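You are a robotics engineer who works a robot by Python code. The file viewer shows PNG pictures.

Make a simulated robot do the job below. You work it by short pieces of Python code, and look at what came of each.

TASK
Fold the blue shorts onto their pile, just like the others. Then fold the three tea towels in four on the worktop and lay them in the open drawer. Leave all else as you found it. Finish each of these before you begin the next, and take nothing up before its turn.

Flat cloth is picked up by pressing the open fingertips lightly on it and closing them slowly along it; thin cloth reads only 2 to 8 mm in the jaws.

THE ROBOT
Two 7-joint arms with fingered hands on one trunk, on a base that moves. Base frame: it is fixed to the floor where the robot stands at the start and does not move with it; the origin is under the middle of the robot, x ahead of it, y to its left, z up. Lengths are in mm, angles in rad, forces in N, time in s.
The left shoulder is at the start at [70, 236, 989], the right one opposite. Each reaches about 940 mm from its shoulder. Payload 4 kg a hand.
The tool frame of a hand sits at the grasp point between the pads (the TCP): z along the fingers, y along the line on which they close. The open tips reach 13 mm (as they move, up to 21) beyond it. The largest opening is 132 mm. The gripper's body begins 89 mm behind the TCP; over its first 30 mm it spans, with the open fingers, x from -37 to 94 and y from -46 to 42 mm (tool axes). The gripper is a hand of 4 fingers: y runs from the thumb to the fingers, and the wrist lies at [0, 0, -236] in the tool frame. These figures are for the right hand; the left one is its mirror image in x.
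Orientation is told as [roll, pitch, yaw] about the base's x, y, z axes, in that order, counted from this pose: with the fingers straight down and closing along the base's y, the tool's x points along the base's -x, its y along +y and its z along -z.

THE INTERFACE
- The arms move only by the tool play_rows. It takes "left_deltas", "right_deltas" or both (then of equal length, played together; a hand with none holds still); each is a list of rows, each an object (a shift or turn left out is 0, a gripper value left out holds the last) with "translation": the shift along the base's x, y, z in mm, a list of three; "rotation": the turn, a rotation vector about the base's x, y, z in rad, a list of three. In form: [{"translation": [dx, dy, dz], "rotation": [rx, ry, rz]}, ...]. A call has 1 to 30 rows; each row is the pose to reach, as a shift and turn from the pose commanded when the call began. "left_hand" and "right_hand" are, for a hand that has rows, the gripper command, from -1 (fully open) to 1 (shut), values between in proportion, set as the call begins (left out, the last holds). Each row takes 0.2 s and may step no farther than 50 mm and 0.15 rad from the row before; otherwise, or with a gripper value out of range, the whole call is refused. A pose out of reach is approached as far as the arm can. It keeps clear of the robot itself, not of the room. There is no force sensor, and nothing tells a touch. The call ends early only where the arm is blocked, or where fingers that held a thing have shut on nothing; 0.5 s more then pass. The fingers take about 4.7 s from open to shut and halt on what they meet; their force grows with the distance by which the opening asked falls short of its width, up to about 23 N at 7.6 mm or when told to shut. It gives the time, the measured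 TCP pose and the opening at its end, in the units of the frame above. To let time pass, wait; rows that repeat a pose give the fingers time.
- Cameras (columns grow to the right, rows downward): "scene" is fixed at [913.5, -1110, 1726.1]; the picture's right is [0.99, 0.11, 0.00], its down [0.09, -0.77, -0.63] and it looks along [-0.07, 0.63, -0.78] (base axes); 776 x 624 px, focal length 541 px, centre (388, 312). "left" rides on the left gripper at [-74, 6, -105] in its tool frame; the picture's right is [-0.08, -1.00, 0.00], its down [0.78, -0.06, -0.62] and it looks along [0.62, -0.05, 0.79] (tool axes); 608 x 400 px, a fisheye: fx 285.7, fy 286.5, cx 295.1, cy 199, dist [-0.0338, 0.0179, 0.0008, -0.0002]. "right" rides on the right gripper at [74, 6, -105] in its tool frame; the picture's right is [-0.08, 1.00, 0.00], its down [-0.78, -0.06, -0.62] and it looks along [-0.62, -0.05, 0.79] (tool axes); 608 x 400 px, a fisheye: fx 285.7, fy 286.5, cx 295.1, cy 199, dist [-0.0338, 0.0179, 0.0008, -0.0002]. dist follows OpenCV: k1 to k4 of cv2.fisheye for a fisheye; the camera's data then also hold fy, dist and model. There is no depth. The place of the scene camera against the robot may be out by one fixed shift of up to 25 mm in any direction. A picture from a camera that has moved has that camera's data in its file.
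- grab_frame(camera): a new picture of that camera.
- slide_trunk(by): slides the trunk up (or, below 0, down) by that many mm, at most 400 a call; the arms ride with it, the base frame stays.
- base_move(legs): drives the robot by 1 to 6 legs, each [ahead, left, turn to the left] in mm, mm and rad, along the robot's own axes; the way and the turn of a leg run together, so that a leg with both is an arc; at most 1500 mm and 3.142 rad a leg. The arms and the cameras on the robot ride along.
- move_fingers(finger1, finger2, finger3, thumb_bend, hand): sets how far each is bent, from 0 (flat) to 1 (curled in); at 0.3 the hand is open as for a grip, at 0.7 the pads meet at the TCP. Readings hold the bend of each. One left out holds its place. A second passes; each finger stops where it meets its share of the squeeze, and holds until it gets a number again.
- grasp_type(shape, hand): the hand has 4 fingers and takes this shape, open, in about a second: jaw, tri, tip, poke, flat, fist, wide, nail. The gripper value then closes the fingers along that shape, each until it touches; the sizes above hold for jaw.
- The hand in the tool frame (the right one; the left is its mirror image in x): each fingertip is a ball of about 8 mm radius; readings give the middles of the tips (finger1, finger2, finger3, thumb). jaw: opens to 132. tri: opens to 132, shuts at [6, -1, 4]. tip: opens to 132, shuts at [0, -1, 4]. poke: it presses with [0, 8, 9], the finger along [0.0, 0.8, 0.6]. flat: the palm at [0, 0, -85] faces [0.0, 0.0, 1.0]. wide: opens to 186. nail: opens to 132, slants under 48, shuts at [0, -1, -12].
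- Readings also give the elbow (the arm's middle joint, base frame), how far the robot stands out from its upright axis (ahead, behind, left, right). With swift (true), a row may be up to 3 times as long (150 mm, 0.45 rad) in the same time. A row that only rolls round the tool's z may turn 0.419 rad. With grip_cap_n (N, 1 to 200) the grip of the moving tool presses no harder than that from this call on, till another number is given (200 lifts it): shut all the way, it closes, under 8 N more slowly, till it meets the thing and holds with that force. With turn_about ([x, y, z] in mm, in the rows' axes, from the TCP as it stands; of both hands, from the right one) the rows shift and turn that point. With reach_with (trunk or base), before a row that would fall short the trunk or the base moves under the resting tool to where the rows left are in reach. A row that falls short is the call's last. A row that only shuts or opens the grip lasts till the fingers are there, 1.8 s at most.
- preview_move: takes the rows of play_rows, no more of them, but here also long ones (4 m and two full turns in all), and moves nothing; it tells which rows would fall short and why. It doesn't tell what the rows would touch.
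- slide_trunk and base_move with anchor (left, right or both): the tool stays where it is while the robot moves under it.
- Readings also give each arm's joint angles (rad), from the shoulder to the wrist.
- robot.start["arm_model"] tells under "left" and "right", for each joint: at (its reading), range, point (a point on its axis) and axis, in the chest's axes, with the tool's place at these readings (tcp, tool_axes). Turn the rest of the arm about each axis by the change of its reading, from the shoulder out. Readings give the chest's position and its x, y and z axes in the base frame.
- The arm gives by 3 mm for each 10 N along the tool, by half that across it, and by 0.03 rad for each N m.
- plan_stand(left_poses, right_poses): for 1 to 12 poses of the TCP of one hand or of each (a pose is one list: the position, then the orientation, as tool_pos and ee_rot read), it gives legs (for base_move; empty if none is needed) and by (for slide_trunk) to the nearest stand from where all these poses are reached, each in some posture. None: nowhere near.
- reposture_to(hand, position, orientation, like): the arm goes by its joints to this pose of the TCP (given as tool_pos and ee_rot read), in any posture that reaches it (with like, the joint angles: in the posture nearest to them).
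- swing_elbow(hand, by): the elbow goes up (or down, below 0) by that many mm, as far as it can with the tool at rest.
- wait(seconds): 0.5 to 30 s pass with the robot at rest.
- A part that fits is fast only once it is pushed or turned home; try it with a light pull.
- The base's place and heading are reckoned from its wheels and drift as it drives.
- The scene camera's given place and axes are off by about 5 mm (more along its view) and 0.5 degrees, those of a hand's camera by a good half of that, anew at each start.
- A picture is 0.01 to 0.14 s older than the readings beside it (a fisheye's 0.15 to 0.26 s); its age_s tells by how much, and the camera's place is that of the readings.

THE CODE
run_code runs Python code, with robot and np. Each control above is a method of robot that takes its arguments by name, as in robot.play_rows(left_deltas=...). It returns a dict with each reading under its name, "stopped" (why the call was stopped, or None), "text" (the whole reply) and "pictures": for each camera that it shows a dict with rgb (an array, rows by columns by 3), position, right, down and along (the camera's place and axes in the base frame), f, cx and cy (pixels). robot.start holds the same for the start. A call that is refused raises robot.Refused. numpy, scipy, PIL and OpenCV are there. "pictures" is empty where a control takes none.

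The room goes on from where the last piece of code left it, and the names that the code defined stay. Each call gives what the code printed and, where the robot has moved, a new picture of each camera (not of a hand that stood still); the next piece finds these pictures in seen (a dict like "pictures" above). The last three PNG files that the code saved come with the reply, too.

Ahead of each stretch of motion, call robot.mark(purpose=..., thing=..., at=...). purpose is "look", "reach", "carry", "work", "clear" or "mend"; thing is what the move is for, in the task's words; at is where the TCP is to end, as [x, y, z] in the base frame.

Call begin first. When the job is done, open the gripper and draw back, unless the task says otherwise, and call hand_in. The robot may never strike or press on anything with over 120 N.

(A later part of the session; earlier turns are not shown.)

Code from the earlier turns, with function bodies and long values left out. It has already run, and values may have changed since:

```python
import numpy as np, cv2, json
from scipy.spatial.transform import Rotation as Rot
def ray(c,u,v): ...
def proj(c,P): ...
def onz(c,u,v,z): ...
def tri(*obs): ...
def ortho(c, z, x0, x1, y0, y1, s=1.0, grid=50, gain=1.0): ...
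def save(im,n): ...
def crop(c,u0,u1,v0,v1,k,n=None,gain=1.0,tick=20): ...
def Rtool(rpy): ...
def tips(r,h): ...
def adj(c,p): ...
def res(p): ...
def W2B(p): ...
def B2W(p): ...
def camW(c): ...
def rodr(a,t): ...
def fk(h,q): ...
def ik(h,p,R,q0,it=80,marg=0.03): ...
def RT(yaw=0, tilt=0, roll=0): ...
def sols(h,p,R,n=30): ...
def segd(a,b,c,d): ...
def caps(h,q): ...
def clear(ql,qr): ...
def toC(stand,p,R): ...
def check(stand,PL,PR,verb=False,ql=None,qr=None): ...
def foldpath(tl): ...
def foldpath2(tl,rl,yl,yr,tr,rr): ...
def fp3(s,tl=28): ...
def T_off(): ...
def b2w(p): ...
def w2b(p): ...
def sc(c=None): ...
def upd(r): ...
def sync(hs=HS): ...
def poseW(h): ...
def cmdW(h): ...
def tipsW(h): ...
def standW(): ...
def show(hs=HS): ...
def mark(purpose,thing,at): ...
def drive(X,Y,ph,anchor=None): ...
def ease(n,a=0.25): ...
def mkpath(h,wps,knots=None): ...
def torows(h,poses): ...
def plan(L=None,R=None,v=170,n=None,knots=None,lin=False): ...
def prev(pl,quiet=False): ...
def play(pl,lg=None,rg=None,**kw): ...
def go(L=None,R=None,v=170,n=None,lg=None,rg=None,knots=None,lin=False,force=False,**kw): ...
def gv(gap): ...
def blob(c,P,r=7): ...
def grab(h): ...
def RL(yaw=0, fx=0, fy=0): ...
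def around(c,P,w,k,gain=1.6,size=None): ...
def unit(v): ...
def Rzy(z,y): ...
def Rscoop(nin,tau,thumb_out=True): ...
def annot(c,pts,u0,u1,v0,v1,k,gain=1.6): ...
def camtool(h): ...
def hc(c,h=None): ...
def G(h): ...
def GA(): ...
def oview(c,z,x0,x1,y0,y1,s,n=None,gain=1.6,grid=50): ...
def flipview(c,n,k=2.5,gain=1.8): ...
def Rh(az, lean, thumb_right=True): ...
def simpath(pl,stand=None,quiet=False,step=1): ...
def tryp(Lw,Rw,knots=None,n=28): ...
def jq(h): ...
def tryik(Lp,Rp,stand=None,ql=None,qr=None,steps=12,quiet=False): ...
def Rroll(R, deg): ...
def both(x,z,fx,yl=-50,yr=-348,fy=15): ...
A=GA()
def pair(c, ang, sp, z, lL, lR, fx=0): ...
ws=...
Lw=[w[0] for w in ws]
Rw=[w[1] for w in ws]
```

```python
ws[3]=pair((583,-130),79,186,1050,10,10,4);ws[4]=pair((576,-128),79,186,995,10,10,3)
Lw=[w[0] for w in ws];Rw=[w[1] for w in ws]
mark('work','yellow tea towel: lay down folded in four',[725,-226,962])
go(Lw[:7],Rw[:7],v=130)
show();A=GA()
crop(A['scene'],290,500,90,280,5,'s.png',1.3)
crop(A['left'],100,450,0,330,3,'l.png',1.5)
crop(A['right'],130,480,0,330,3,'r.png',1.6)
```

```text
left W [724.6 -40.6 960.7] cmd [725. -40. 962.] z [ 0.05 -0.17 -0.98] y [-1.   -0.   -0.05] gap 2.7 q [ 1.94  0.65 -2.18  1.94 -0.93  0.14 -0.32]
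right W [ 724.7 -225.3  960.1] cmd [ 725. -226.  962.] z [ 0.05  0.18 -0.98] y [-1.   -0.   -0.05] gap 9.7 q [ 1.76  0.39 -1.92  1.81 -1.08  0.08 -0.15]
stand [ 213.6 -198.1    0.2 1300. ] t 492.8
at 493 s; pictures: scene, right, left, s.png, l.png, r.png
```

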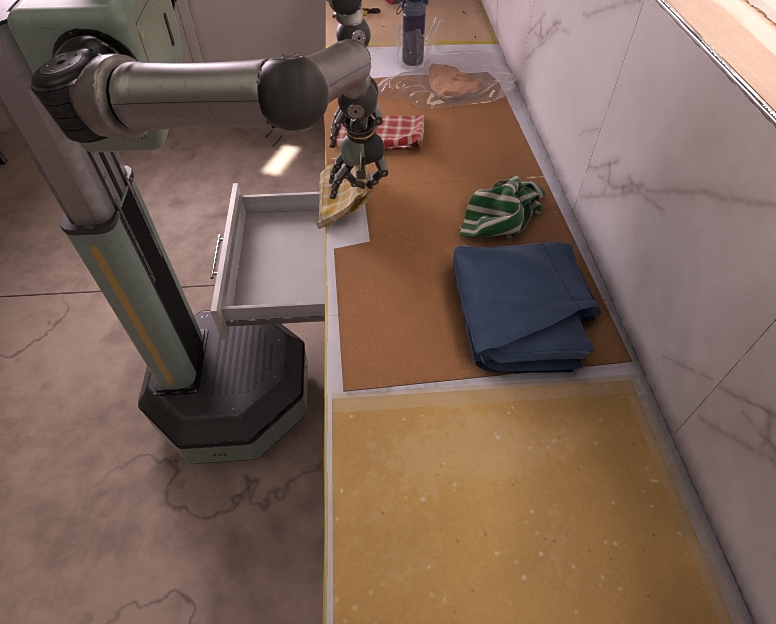

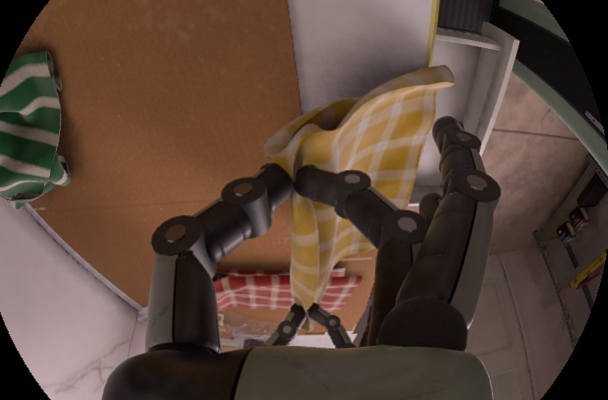

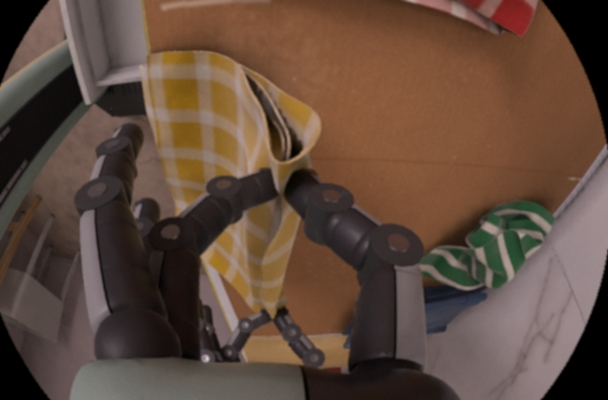

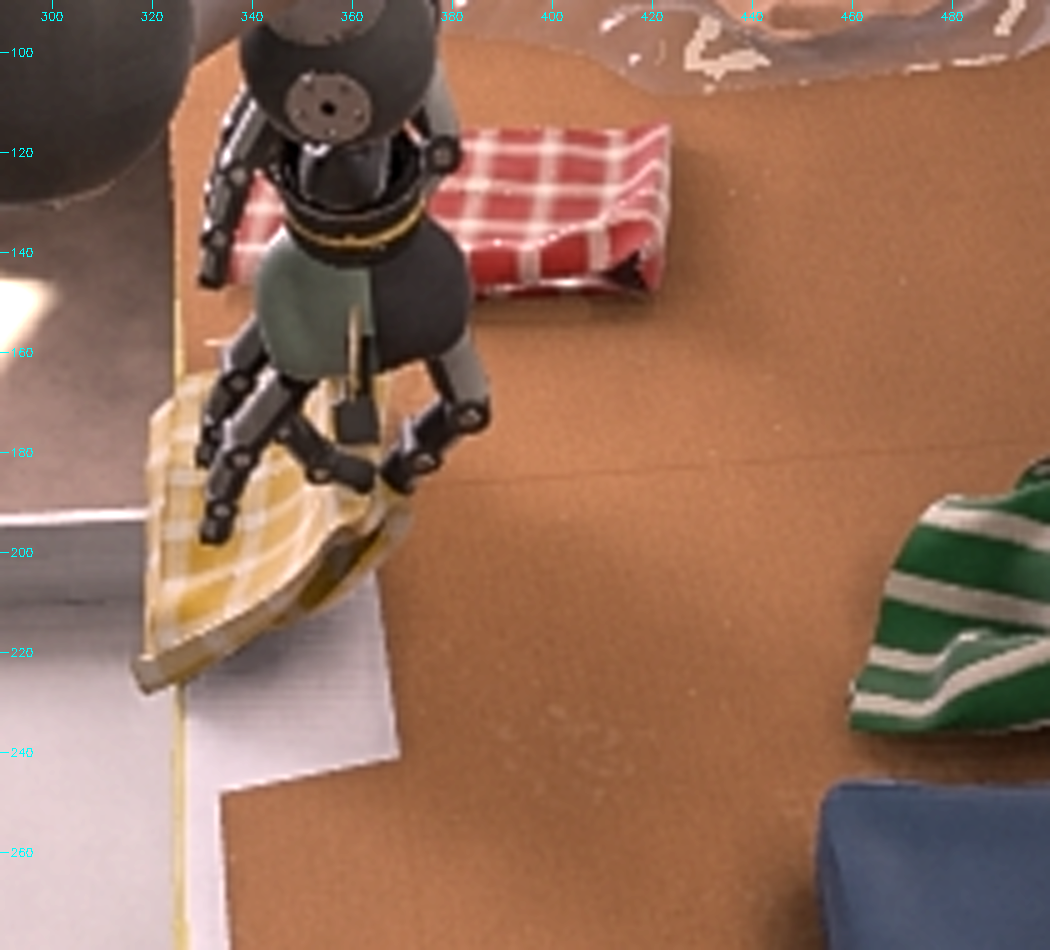

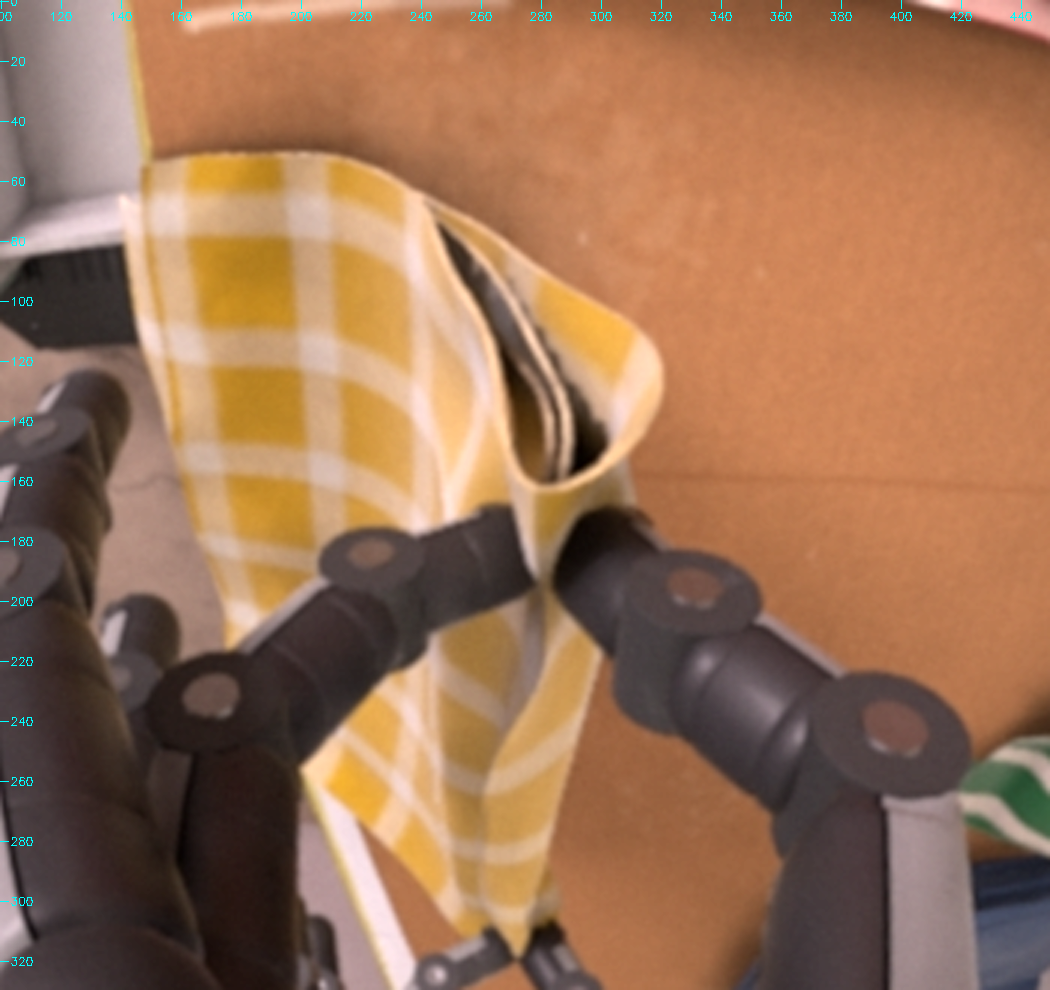

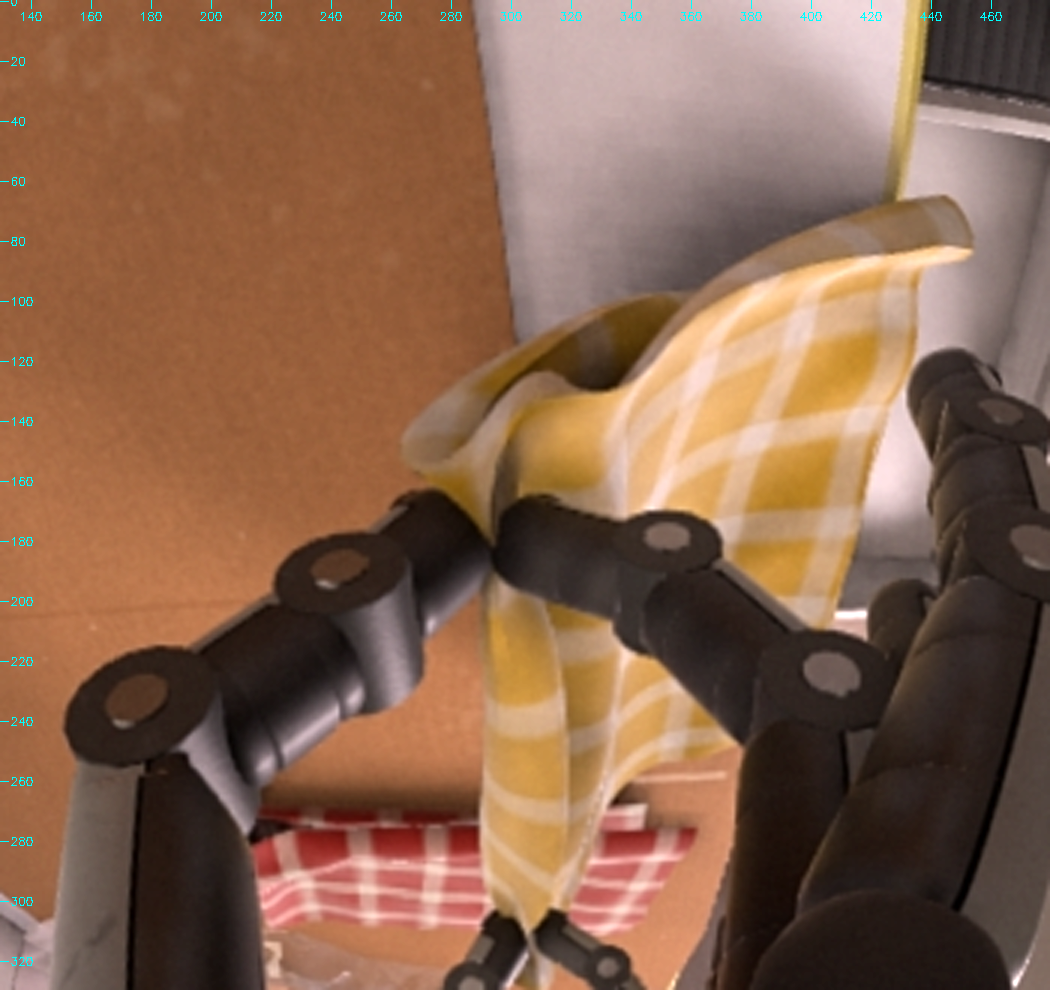

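```python
mark('work','yellow tea towel: lay down folded in four',[828,-226,882])
w2=[pair((790,-133),90,187,918,9,9,-2),pair((828,-133),90,188,882,8,8,-6)]
go([w[0] for w in w2],[w[1] for w in w2],v=110)
show();A=GA()
oview(A['scene'],862,600,950,-330,60,2.5,'s.png',gain=1.3)
crop(A['left'],0,400,30,360,2.6,'l.png',1.5)
crop(A['right'],200,600,30,360,2.6,'r.png',1.6)
```

```text
left W [827.4 -40.6 881.8] cmd [828. -39. 882.] z [-0.1  -0.14 -0.99] y [-0.99 -0.    0.1 ] gap 3.0 q [ 1.69  0.33 -2.22  1.21 -0.96  0.47 -0.61]
right W [ 827.4 -225.5  880.7] cmd [ 828. -227.  882.] z [-0.1   0.14 -0.98] y [-0.99 -0.01  0.1 ] gap 8.1 q [ 1.6   0.08 -2.08  1.02 -1.07  0.44 -0.55]
stand [ 213.6 -198.1    0.2 1301. ] t 494.8
at 495 s; pictures: scene, right, left, s.png, l.png, r.png
```

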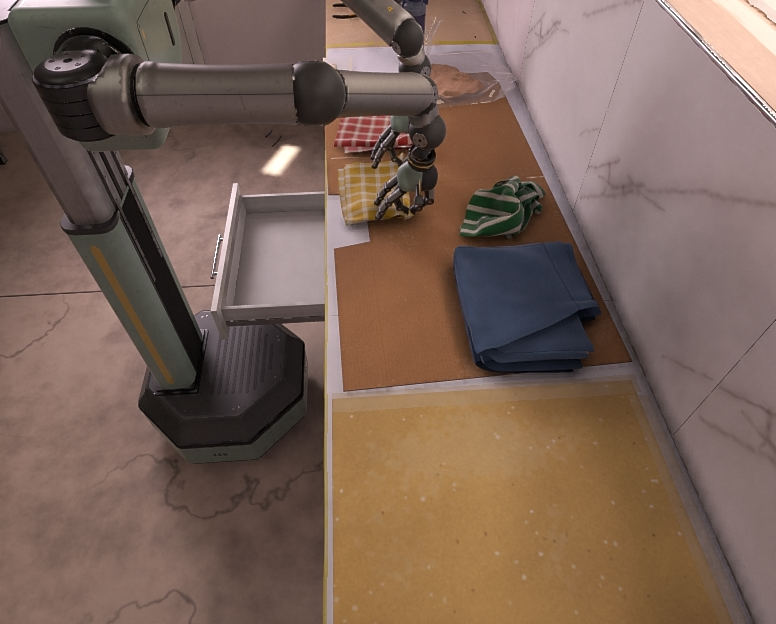

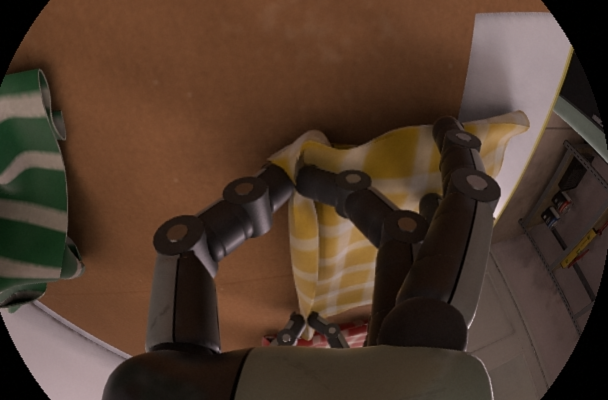

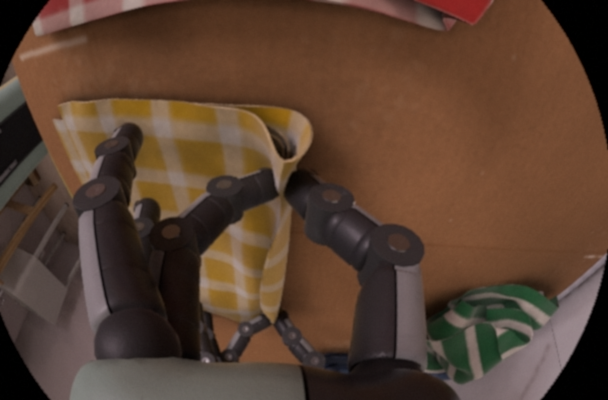

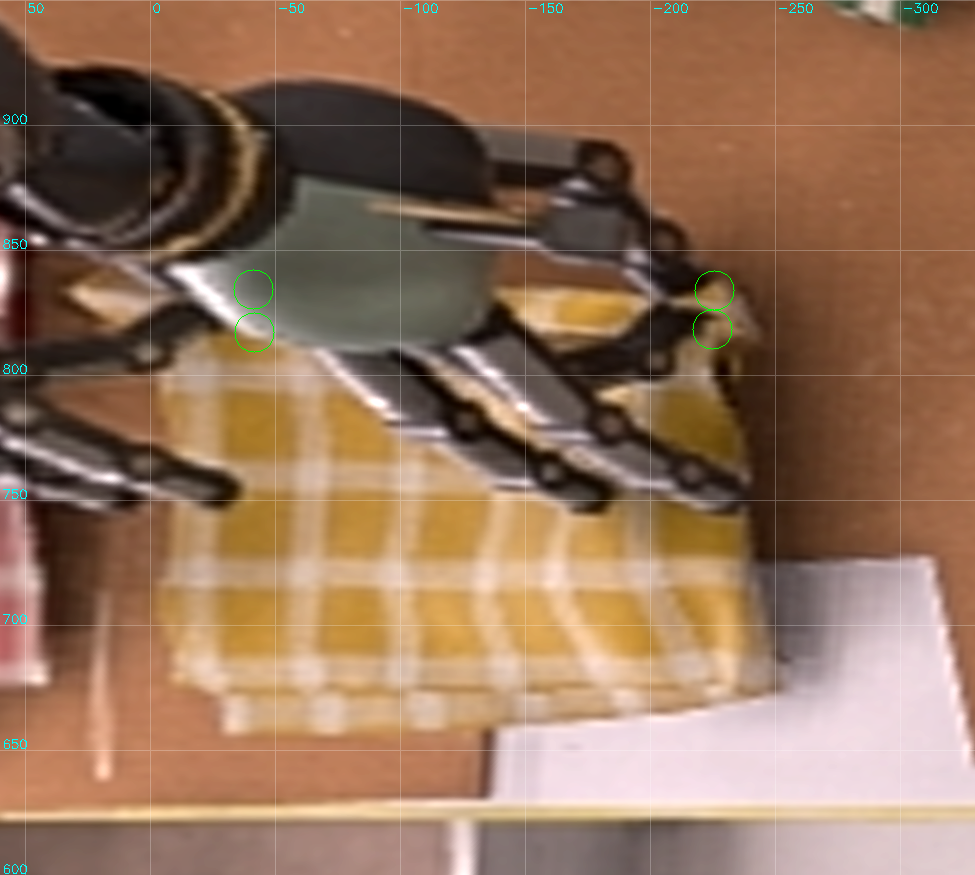

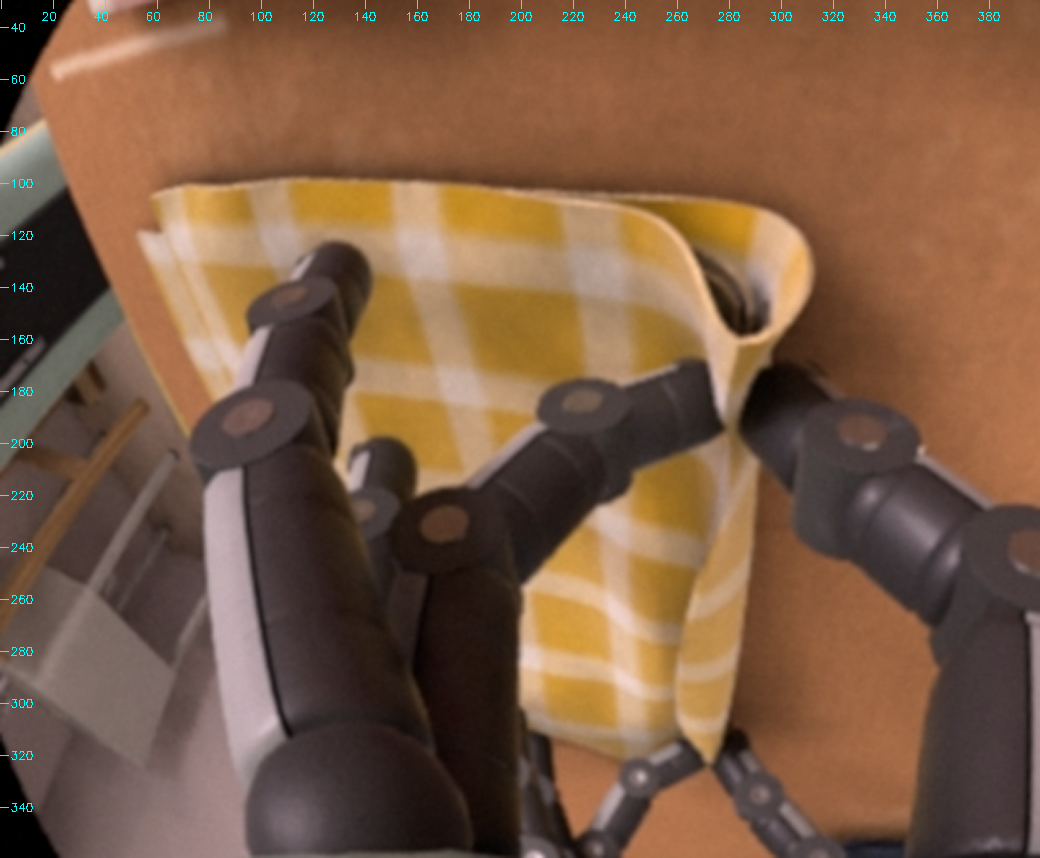

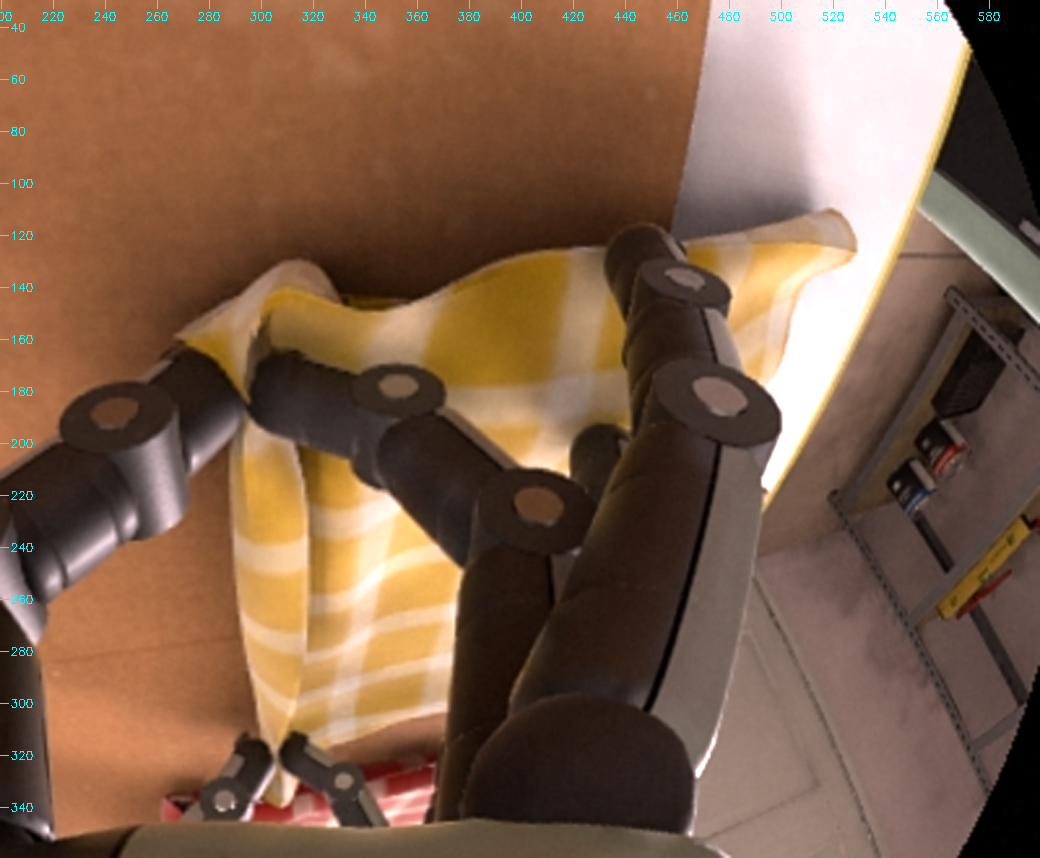

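```python
mark('clear','yellow tea towel',[846,-228,930])
w=pair((840,-133),90,188,883,8,8,-6)
go([w[0]],[w[1]],n=5,lg=gv(24),rg=gv(24))
w=pair((850,-133),90,192,925,8,8,-4)
Lw=[w[0],(np.array([880,-50,1010.]),RL(70,15,-8))]
Rw=[w[1],(np.array([880,-260,975.]),RL(120,12,8)),(np.array([925,-320,965.]),RL(150,22,8))]
mark('reach','green tea towel: near corner',[925,-320,965])
pl=plan(None,Rw,v=150);n=len(pl['right']);pl['left']=plan(Lw,None,n=n)['left']
if len(pl['left'])==n and prev(pl):
    play(pl)
    show();A=GA()
    oview(A['scene'],862,600,1230,-400,60,2,'s.png',gain=1.3)
    crop(A['left'],0,608,0,400,2,'l.png',1.5)
    crop(A['right'],0,608,0,400,2,'r.png',1.6)
```

```text
n 17 every row is in reach
left W [ 879.9  -49.9 1008.9] cmd [ 880.  -50. 1010.] z [ 0.26 -0.14 -0.96] y [-0.91  0.3  -0.29] gap 24.3 q [ 1.96  0.46 -2.19  1.53 -0.89  0.19 -0.79]
right W [ 924.6 -320.5  963.7] cmd [ 925. -320.  965.] z [ 0.38  0.13 -0.92] y [-0.46 -0.83 -0.31] gap 25.1 q [ 1.84  0.38 -2.2   1.42 -0.77  0.04 -1.49]
stand [ 213.6 -198.1    0.2 1300.9] t 499.7
at 500 s; pictures: scene, right, left, s.png, l.png, r.png
```

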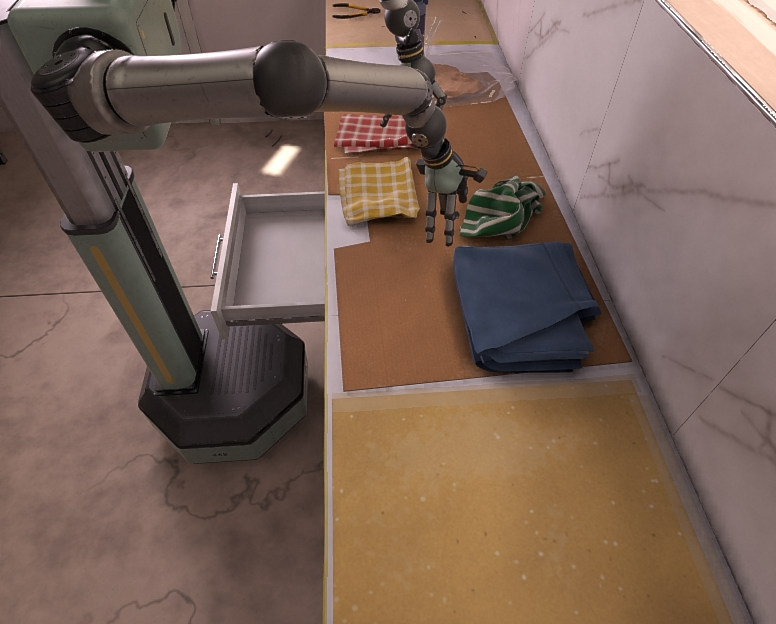

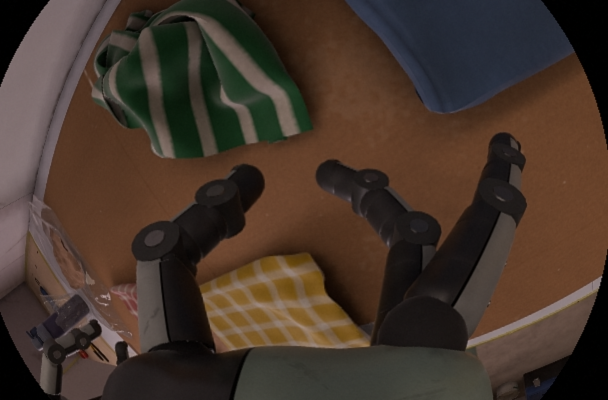

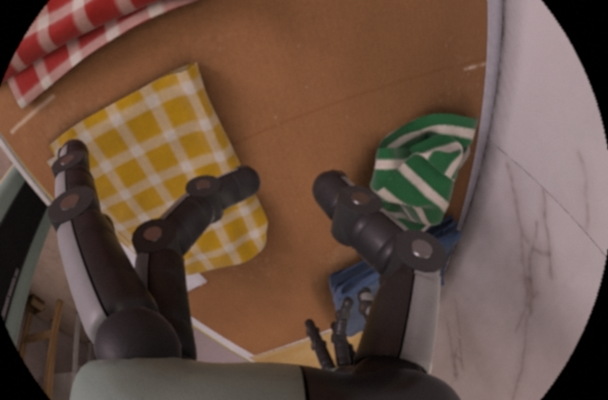

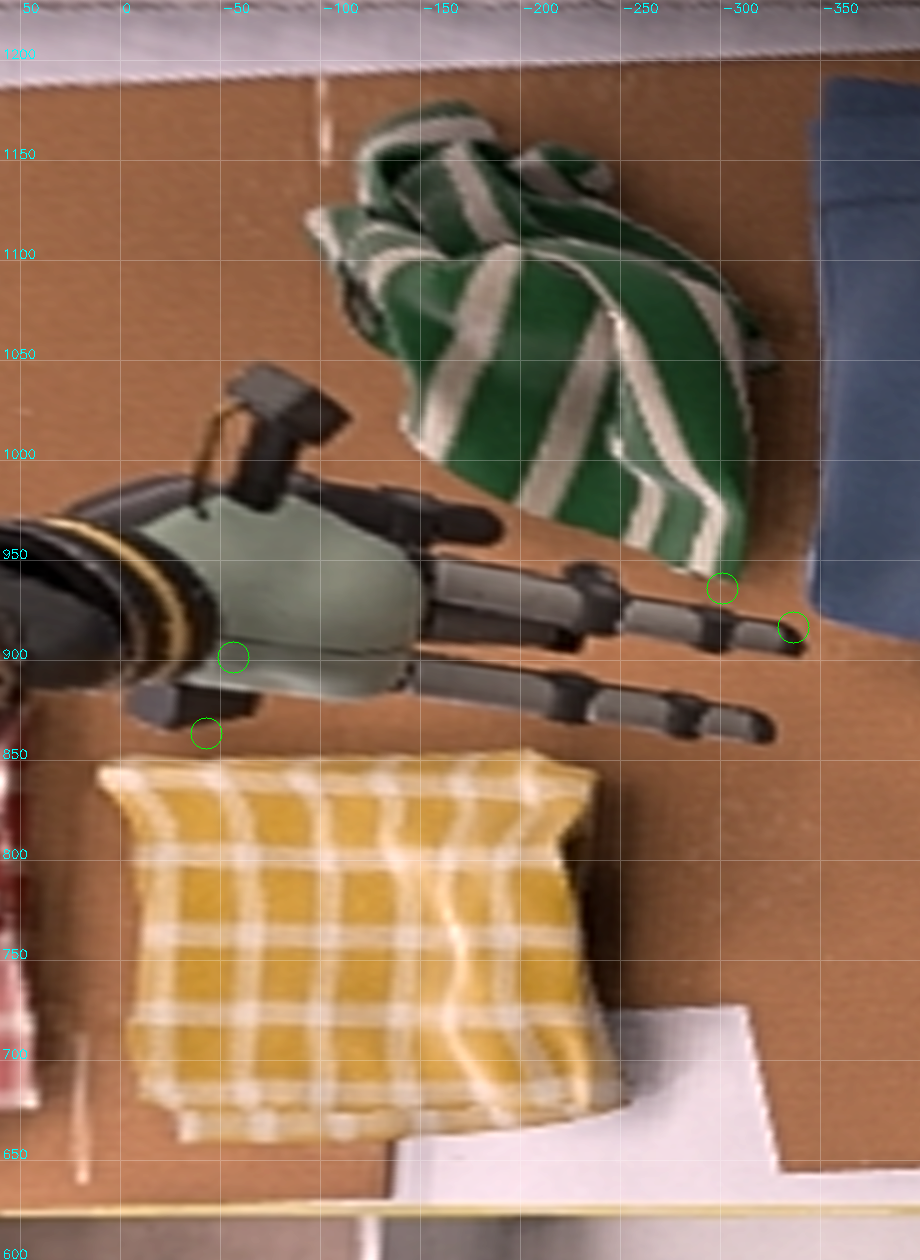

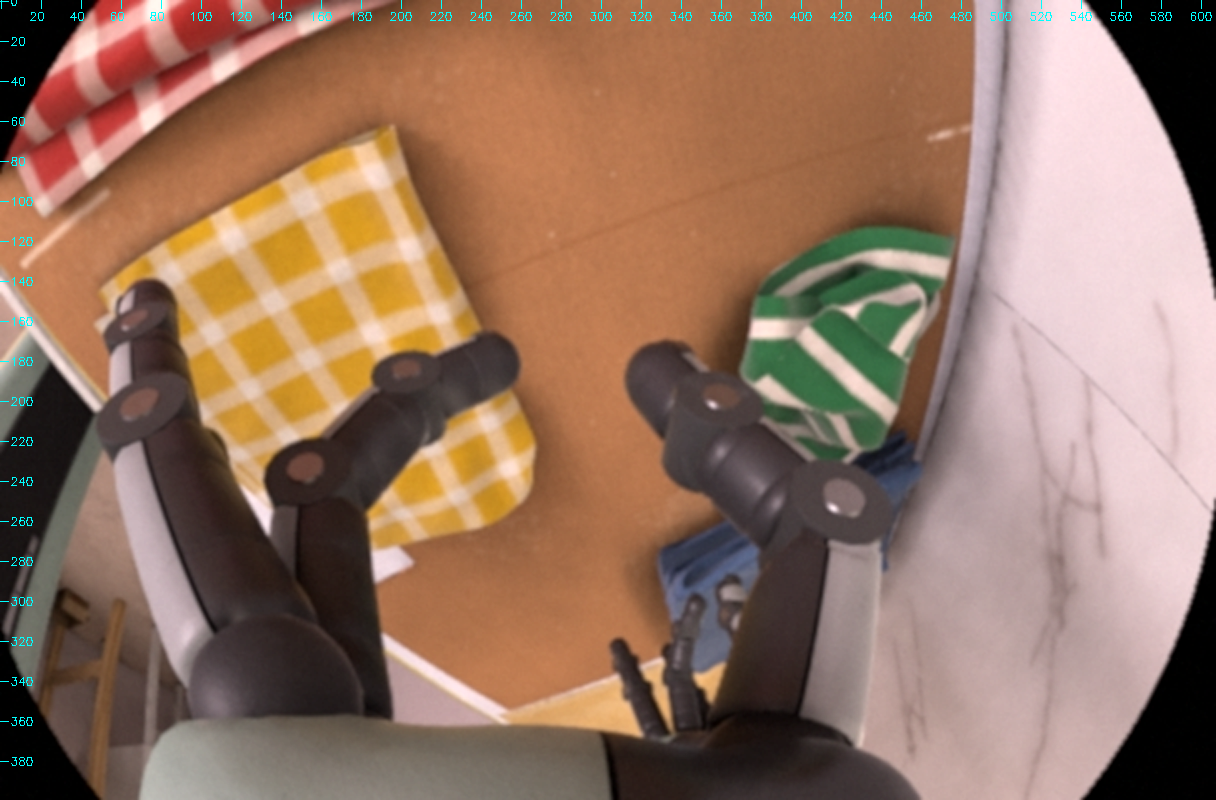

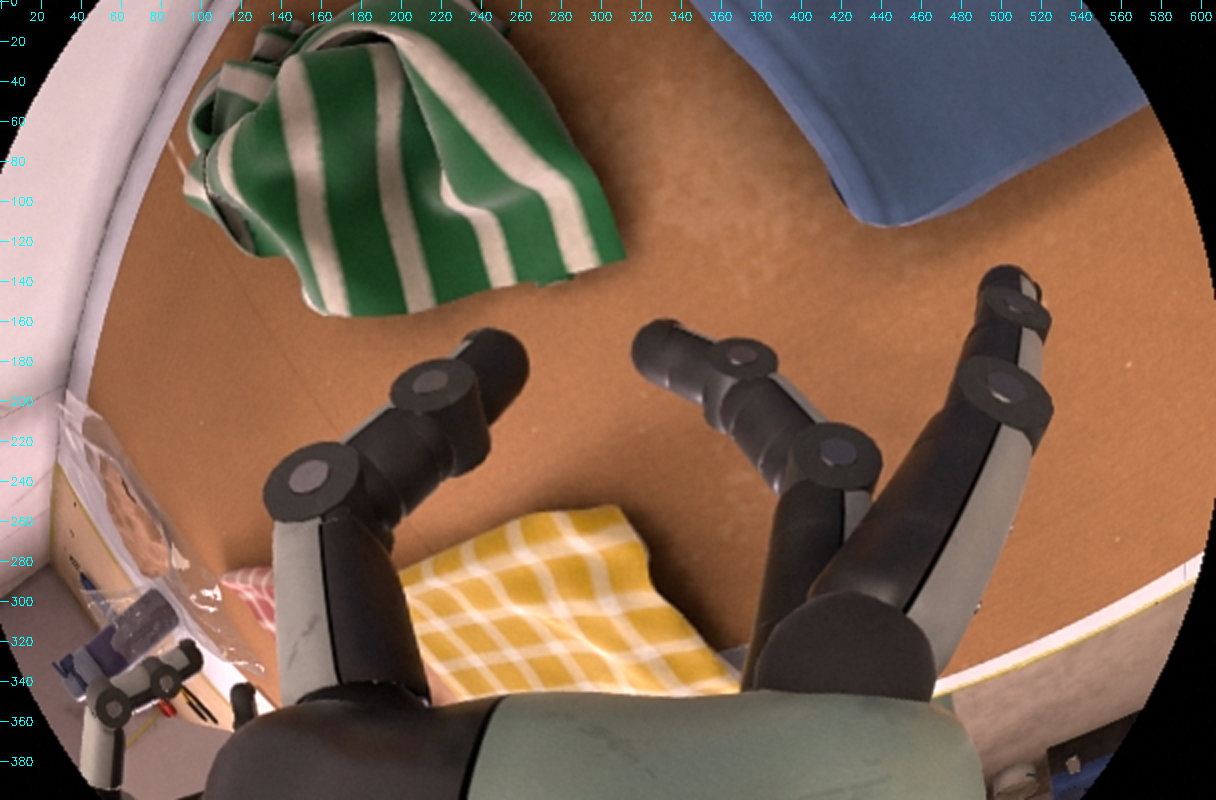

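```python
crop(A['right'],70,330,0,175,4.5,'r.png',1.9)
crop(A['left'],360,490,100,240,7,'l.png',1.7)
crop(A['scene'],450,555,168,248,11,'s.png',1.5,tick=10)
print(tri((A['scene'],461,236),(A['right'],311,129)))
```

```text
(array([ 943. , -309. ,  859.8]), [0.0, 0.0])
at 500 s; pictures: r.png, l.png, s.png
```

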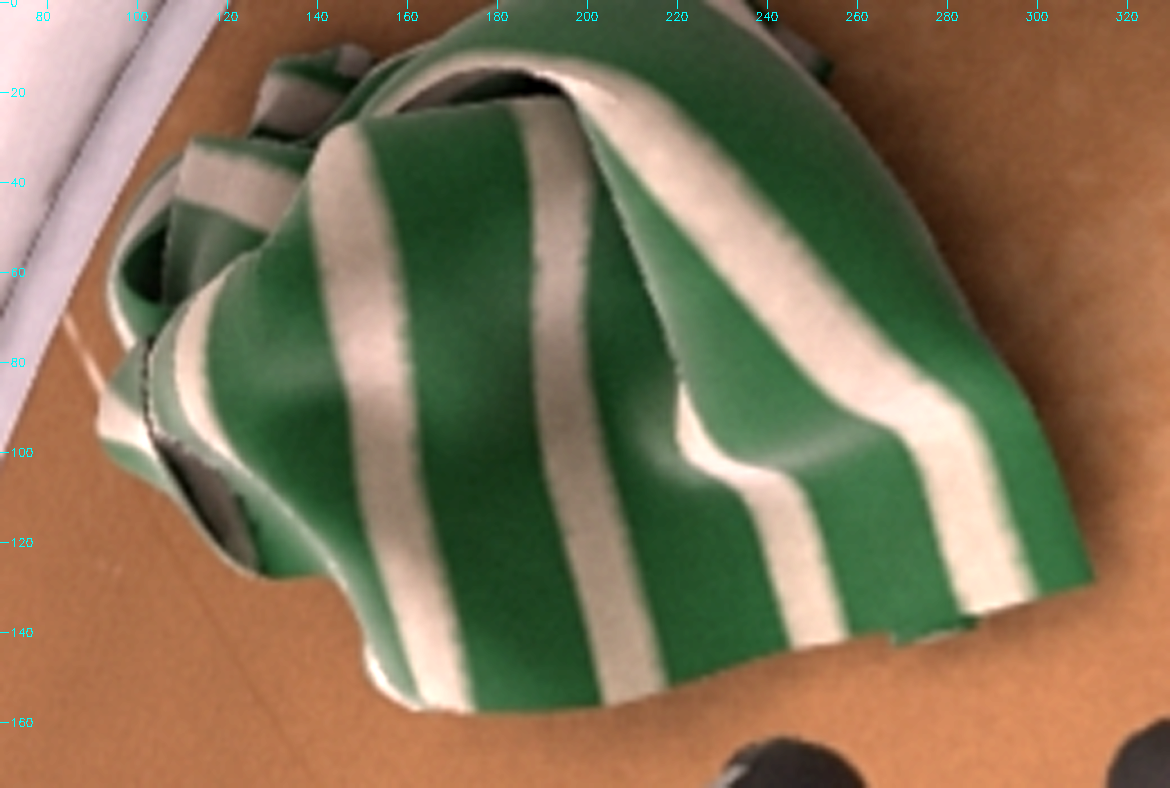

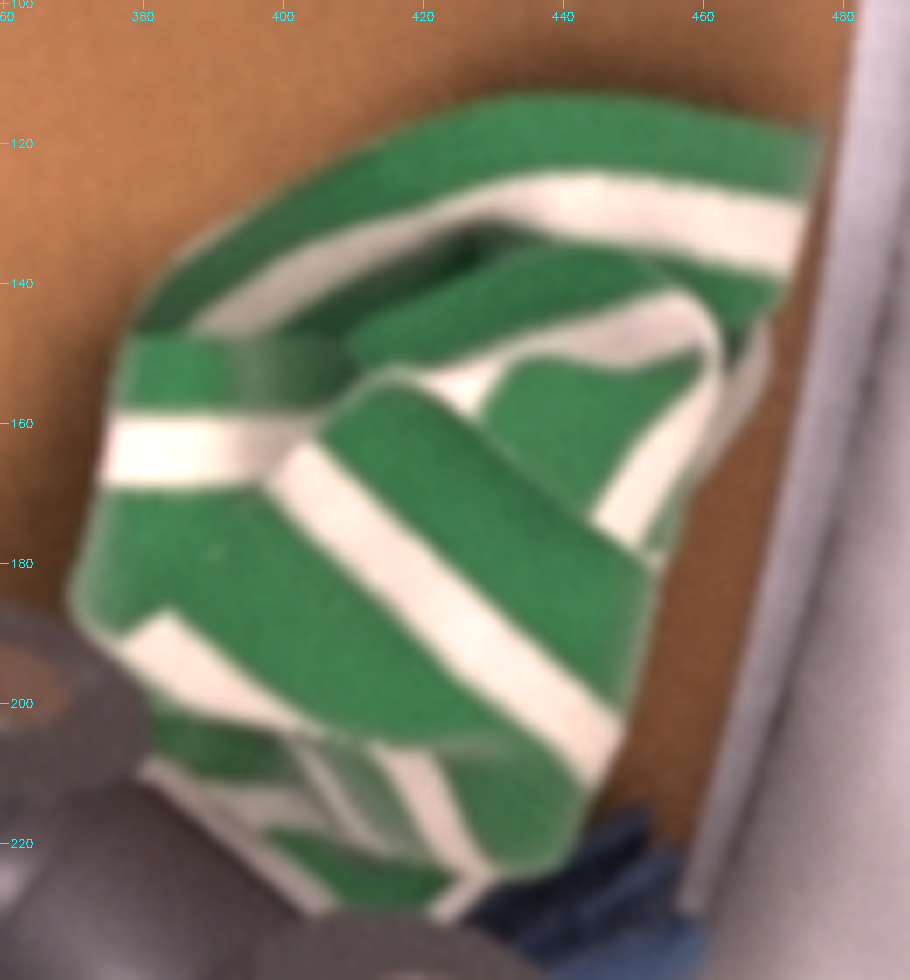

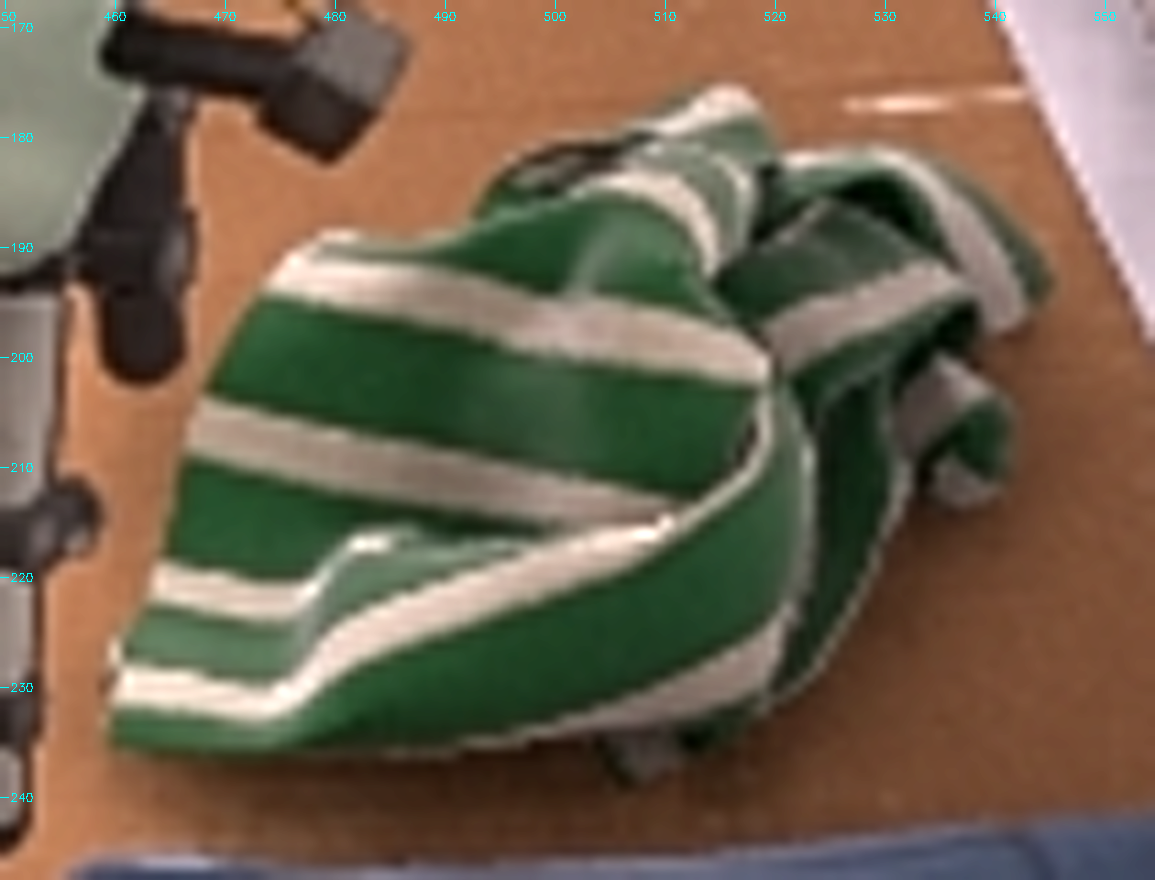

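```python
s,r=A['scene'],A['right']
for a,b in[((460.5,230),(292,134)),((463.5,220.5),(251,143)),((467.5,205.5),(210,154.5)),((475.5,192.5),(168,157.5)),((461,236),(311,129))]:
    print(tri((s,*a),(r,*b)))
print(onz(r,268,142,856).round(),onz(r,286,139,856).round())
st=np.array([255,-400,0,1300.])
tryik([(np.array([985,-226,868.]),RT(-21,15)),(np.array([960,-190,1010.]),RL(-21,15,-25))],[(np.array([900,-380,1000.]),RL(120,20,15)),(np.array([950,-270,920.]),Rh(60,45,True))],st)
```

```text
(array([ 945.8, -293.1,  863.3]), [1.9, 1.9])
(array([ 960. , -251.1,  855.4]), [1.3, 1.3])
(array([ 972.5, -218.8,  874.4]), [0.8, 0.8])
(array([1000.7, -165.8,  870.8]), [0.4, 0.4])
(array([ 943. , -309. ,  859.8]), [0.0, 0.0])
[ 953. -267.  856.] [ 947. -284.  856.]
[np.float64(0.0), np.float64(0.0)] clr 97 [ 1.69  0.18 -2.54  1.01 -0.53  0.39 -2.39] [ 1.78  0.25 -1.94  1.49 -0.92 -0.04 -0.78]
[np.float64(0.2), np.float64(0.0)] clr 60 [ 1.96  0.58 -2.43  1.34 -0.45  0.52 -2.43] [ 1.32  0.18 -1.66  1.11 -0.56 -0.02 -0.21]
at 500 s; pictures: none, as the robot has not moved
```

```python
mark('reach','green tea towel: near hem',[984,-233,900])
drive(255,-400,0,anchor='both');show()
Rp=Rot.from_euler('z',-21,degrees=True).as_matrix()@Rot.from_euler('x',3,degrees=True).as_matrix()@RT(0,15)
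print(Rp.round(2))
Lw=[(np.array([935,-150,975.]),RL(20,15,-5)),(np.array([976,-229,905.]),Rp)]
Rw=[(np.array([880,-375,1000.]),RL(110,22,20)),(np.array([860,-400,1000.]),Rh(45,40,True))]
go(Lw,Rw,v=170,lg=gv(36),rg=gv(30))
show();A=GA()
print(tipsW('left').round())
oview(A['scene'],862,800,1230,-450,-50,2,'s.png',gain=1.3)
oview(A['left'],862,850,1150,-400,-50,3,'l.png',gain=1.5)
crop(A['right'],100,500,0,300,2.5,'r.png',1.7)
```

```text
left W [ 880.3  -46.6 1008.1] cmd [ 880.3  -46.6 1008.1] z [ 0.26 -0.14 -0.96] y [-0.91  0.31 -0.29] gap 24.3 q [ 2.09  0.9  -2.34  1.64 -0.9   0.22 -1.16]
right W [ 924.1 -316.3  963.9] cmd [ 924.1 -316.3  963.9] z [ 0.37  0.13 -0.92] y [-0.47 -0.83 -0.3 ] gap 25.1 q [ 1.76 -0.05 -2.07  1.23 -0.93  0.   -1.25]
stand [ 258.6 -393.6   -0.  1301.8] t 504.4
[[-0.9   0.36  0.26]
 [ 0.36  0.93 -0.05]
 [-0.26  0.05 -0.96]]
left W [ 976.  -230.4  905.5] cmd [ 976. -229.  905.] z [ 0.26 -0.05 -0.96] y [0.36 0.93 0.05] gap 35.1 q [ 1.72  0.29 -2.27  1.15 -0.8   0.2  -2.53]
right W [ 859.7 -401.1 1000.3] cmd [ 860. -400. 1000.] z [ 0.46  0.45 -0.77] y [-0.7   0.71  0.  ] gap 30.5 q [ 1.48  0.64 -1.64  1.89 -0.81 -0.38  0.3 ]
stand [ 258.6 -393.5   -0.  1303.8] t 509.4
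[[1030. -143.  928.]
 [ 987. -207.  902.]
 [ 989. -125.  916.]
 [ 967. -255.  900.]]
at 509 s; pictures: scene, right, left, s.png, l.png, r.png
```

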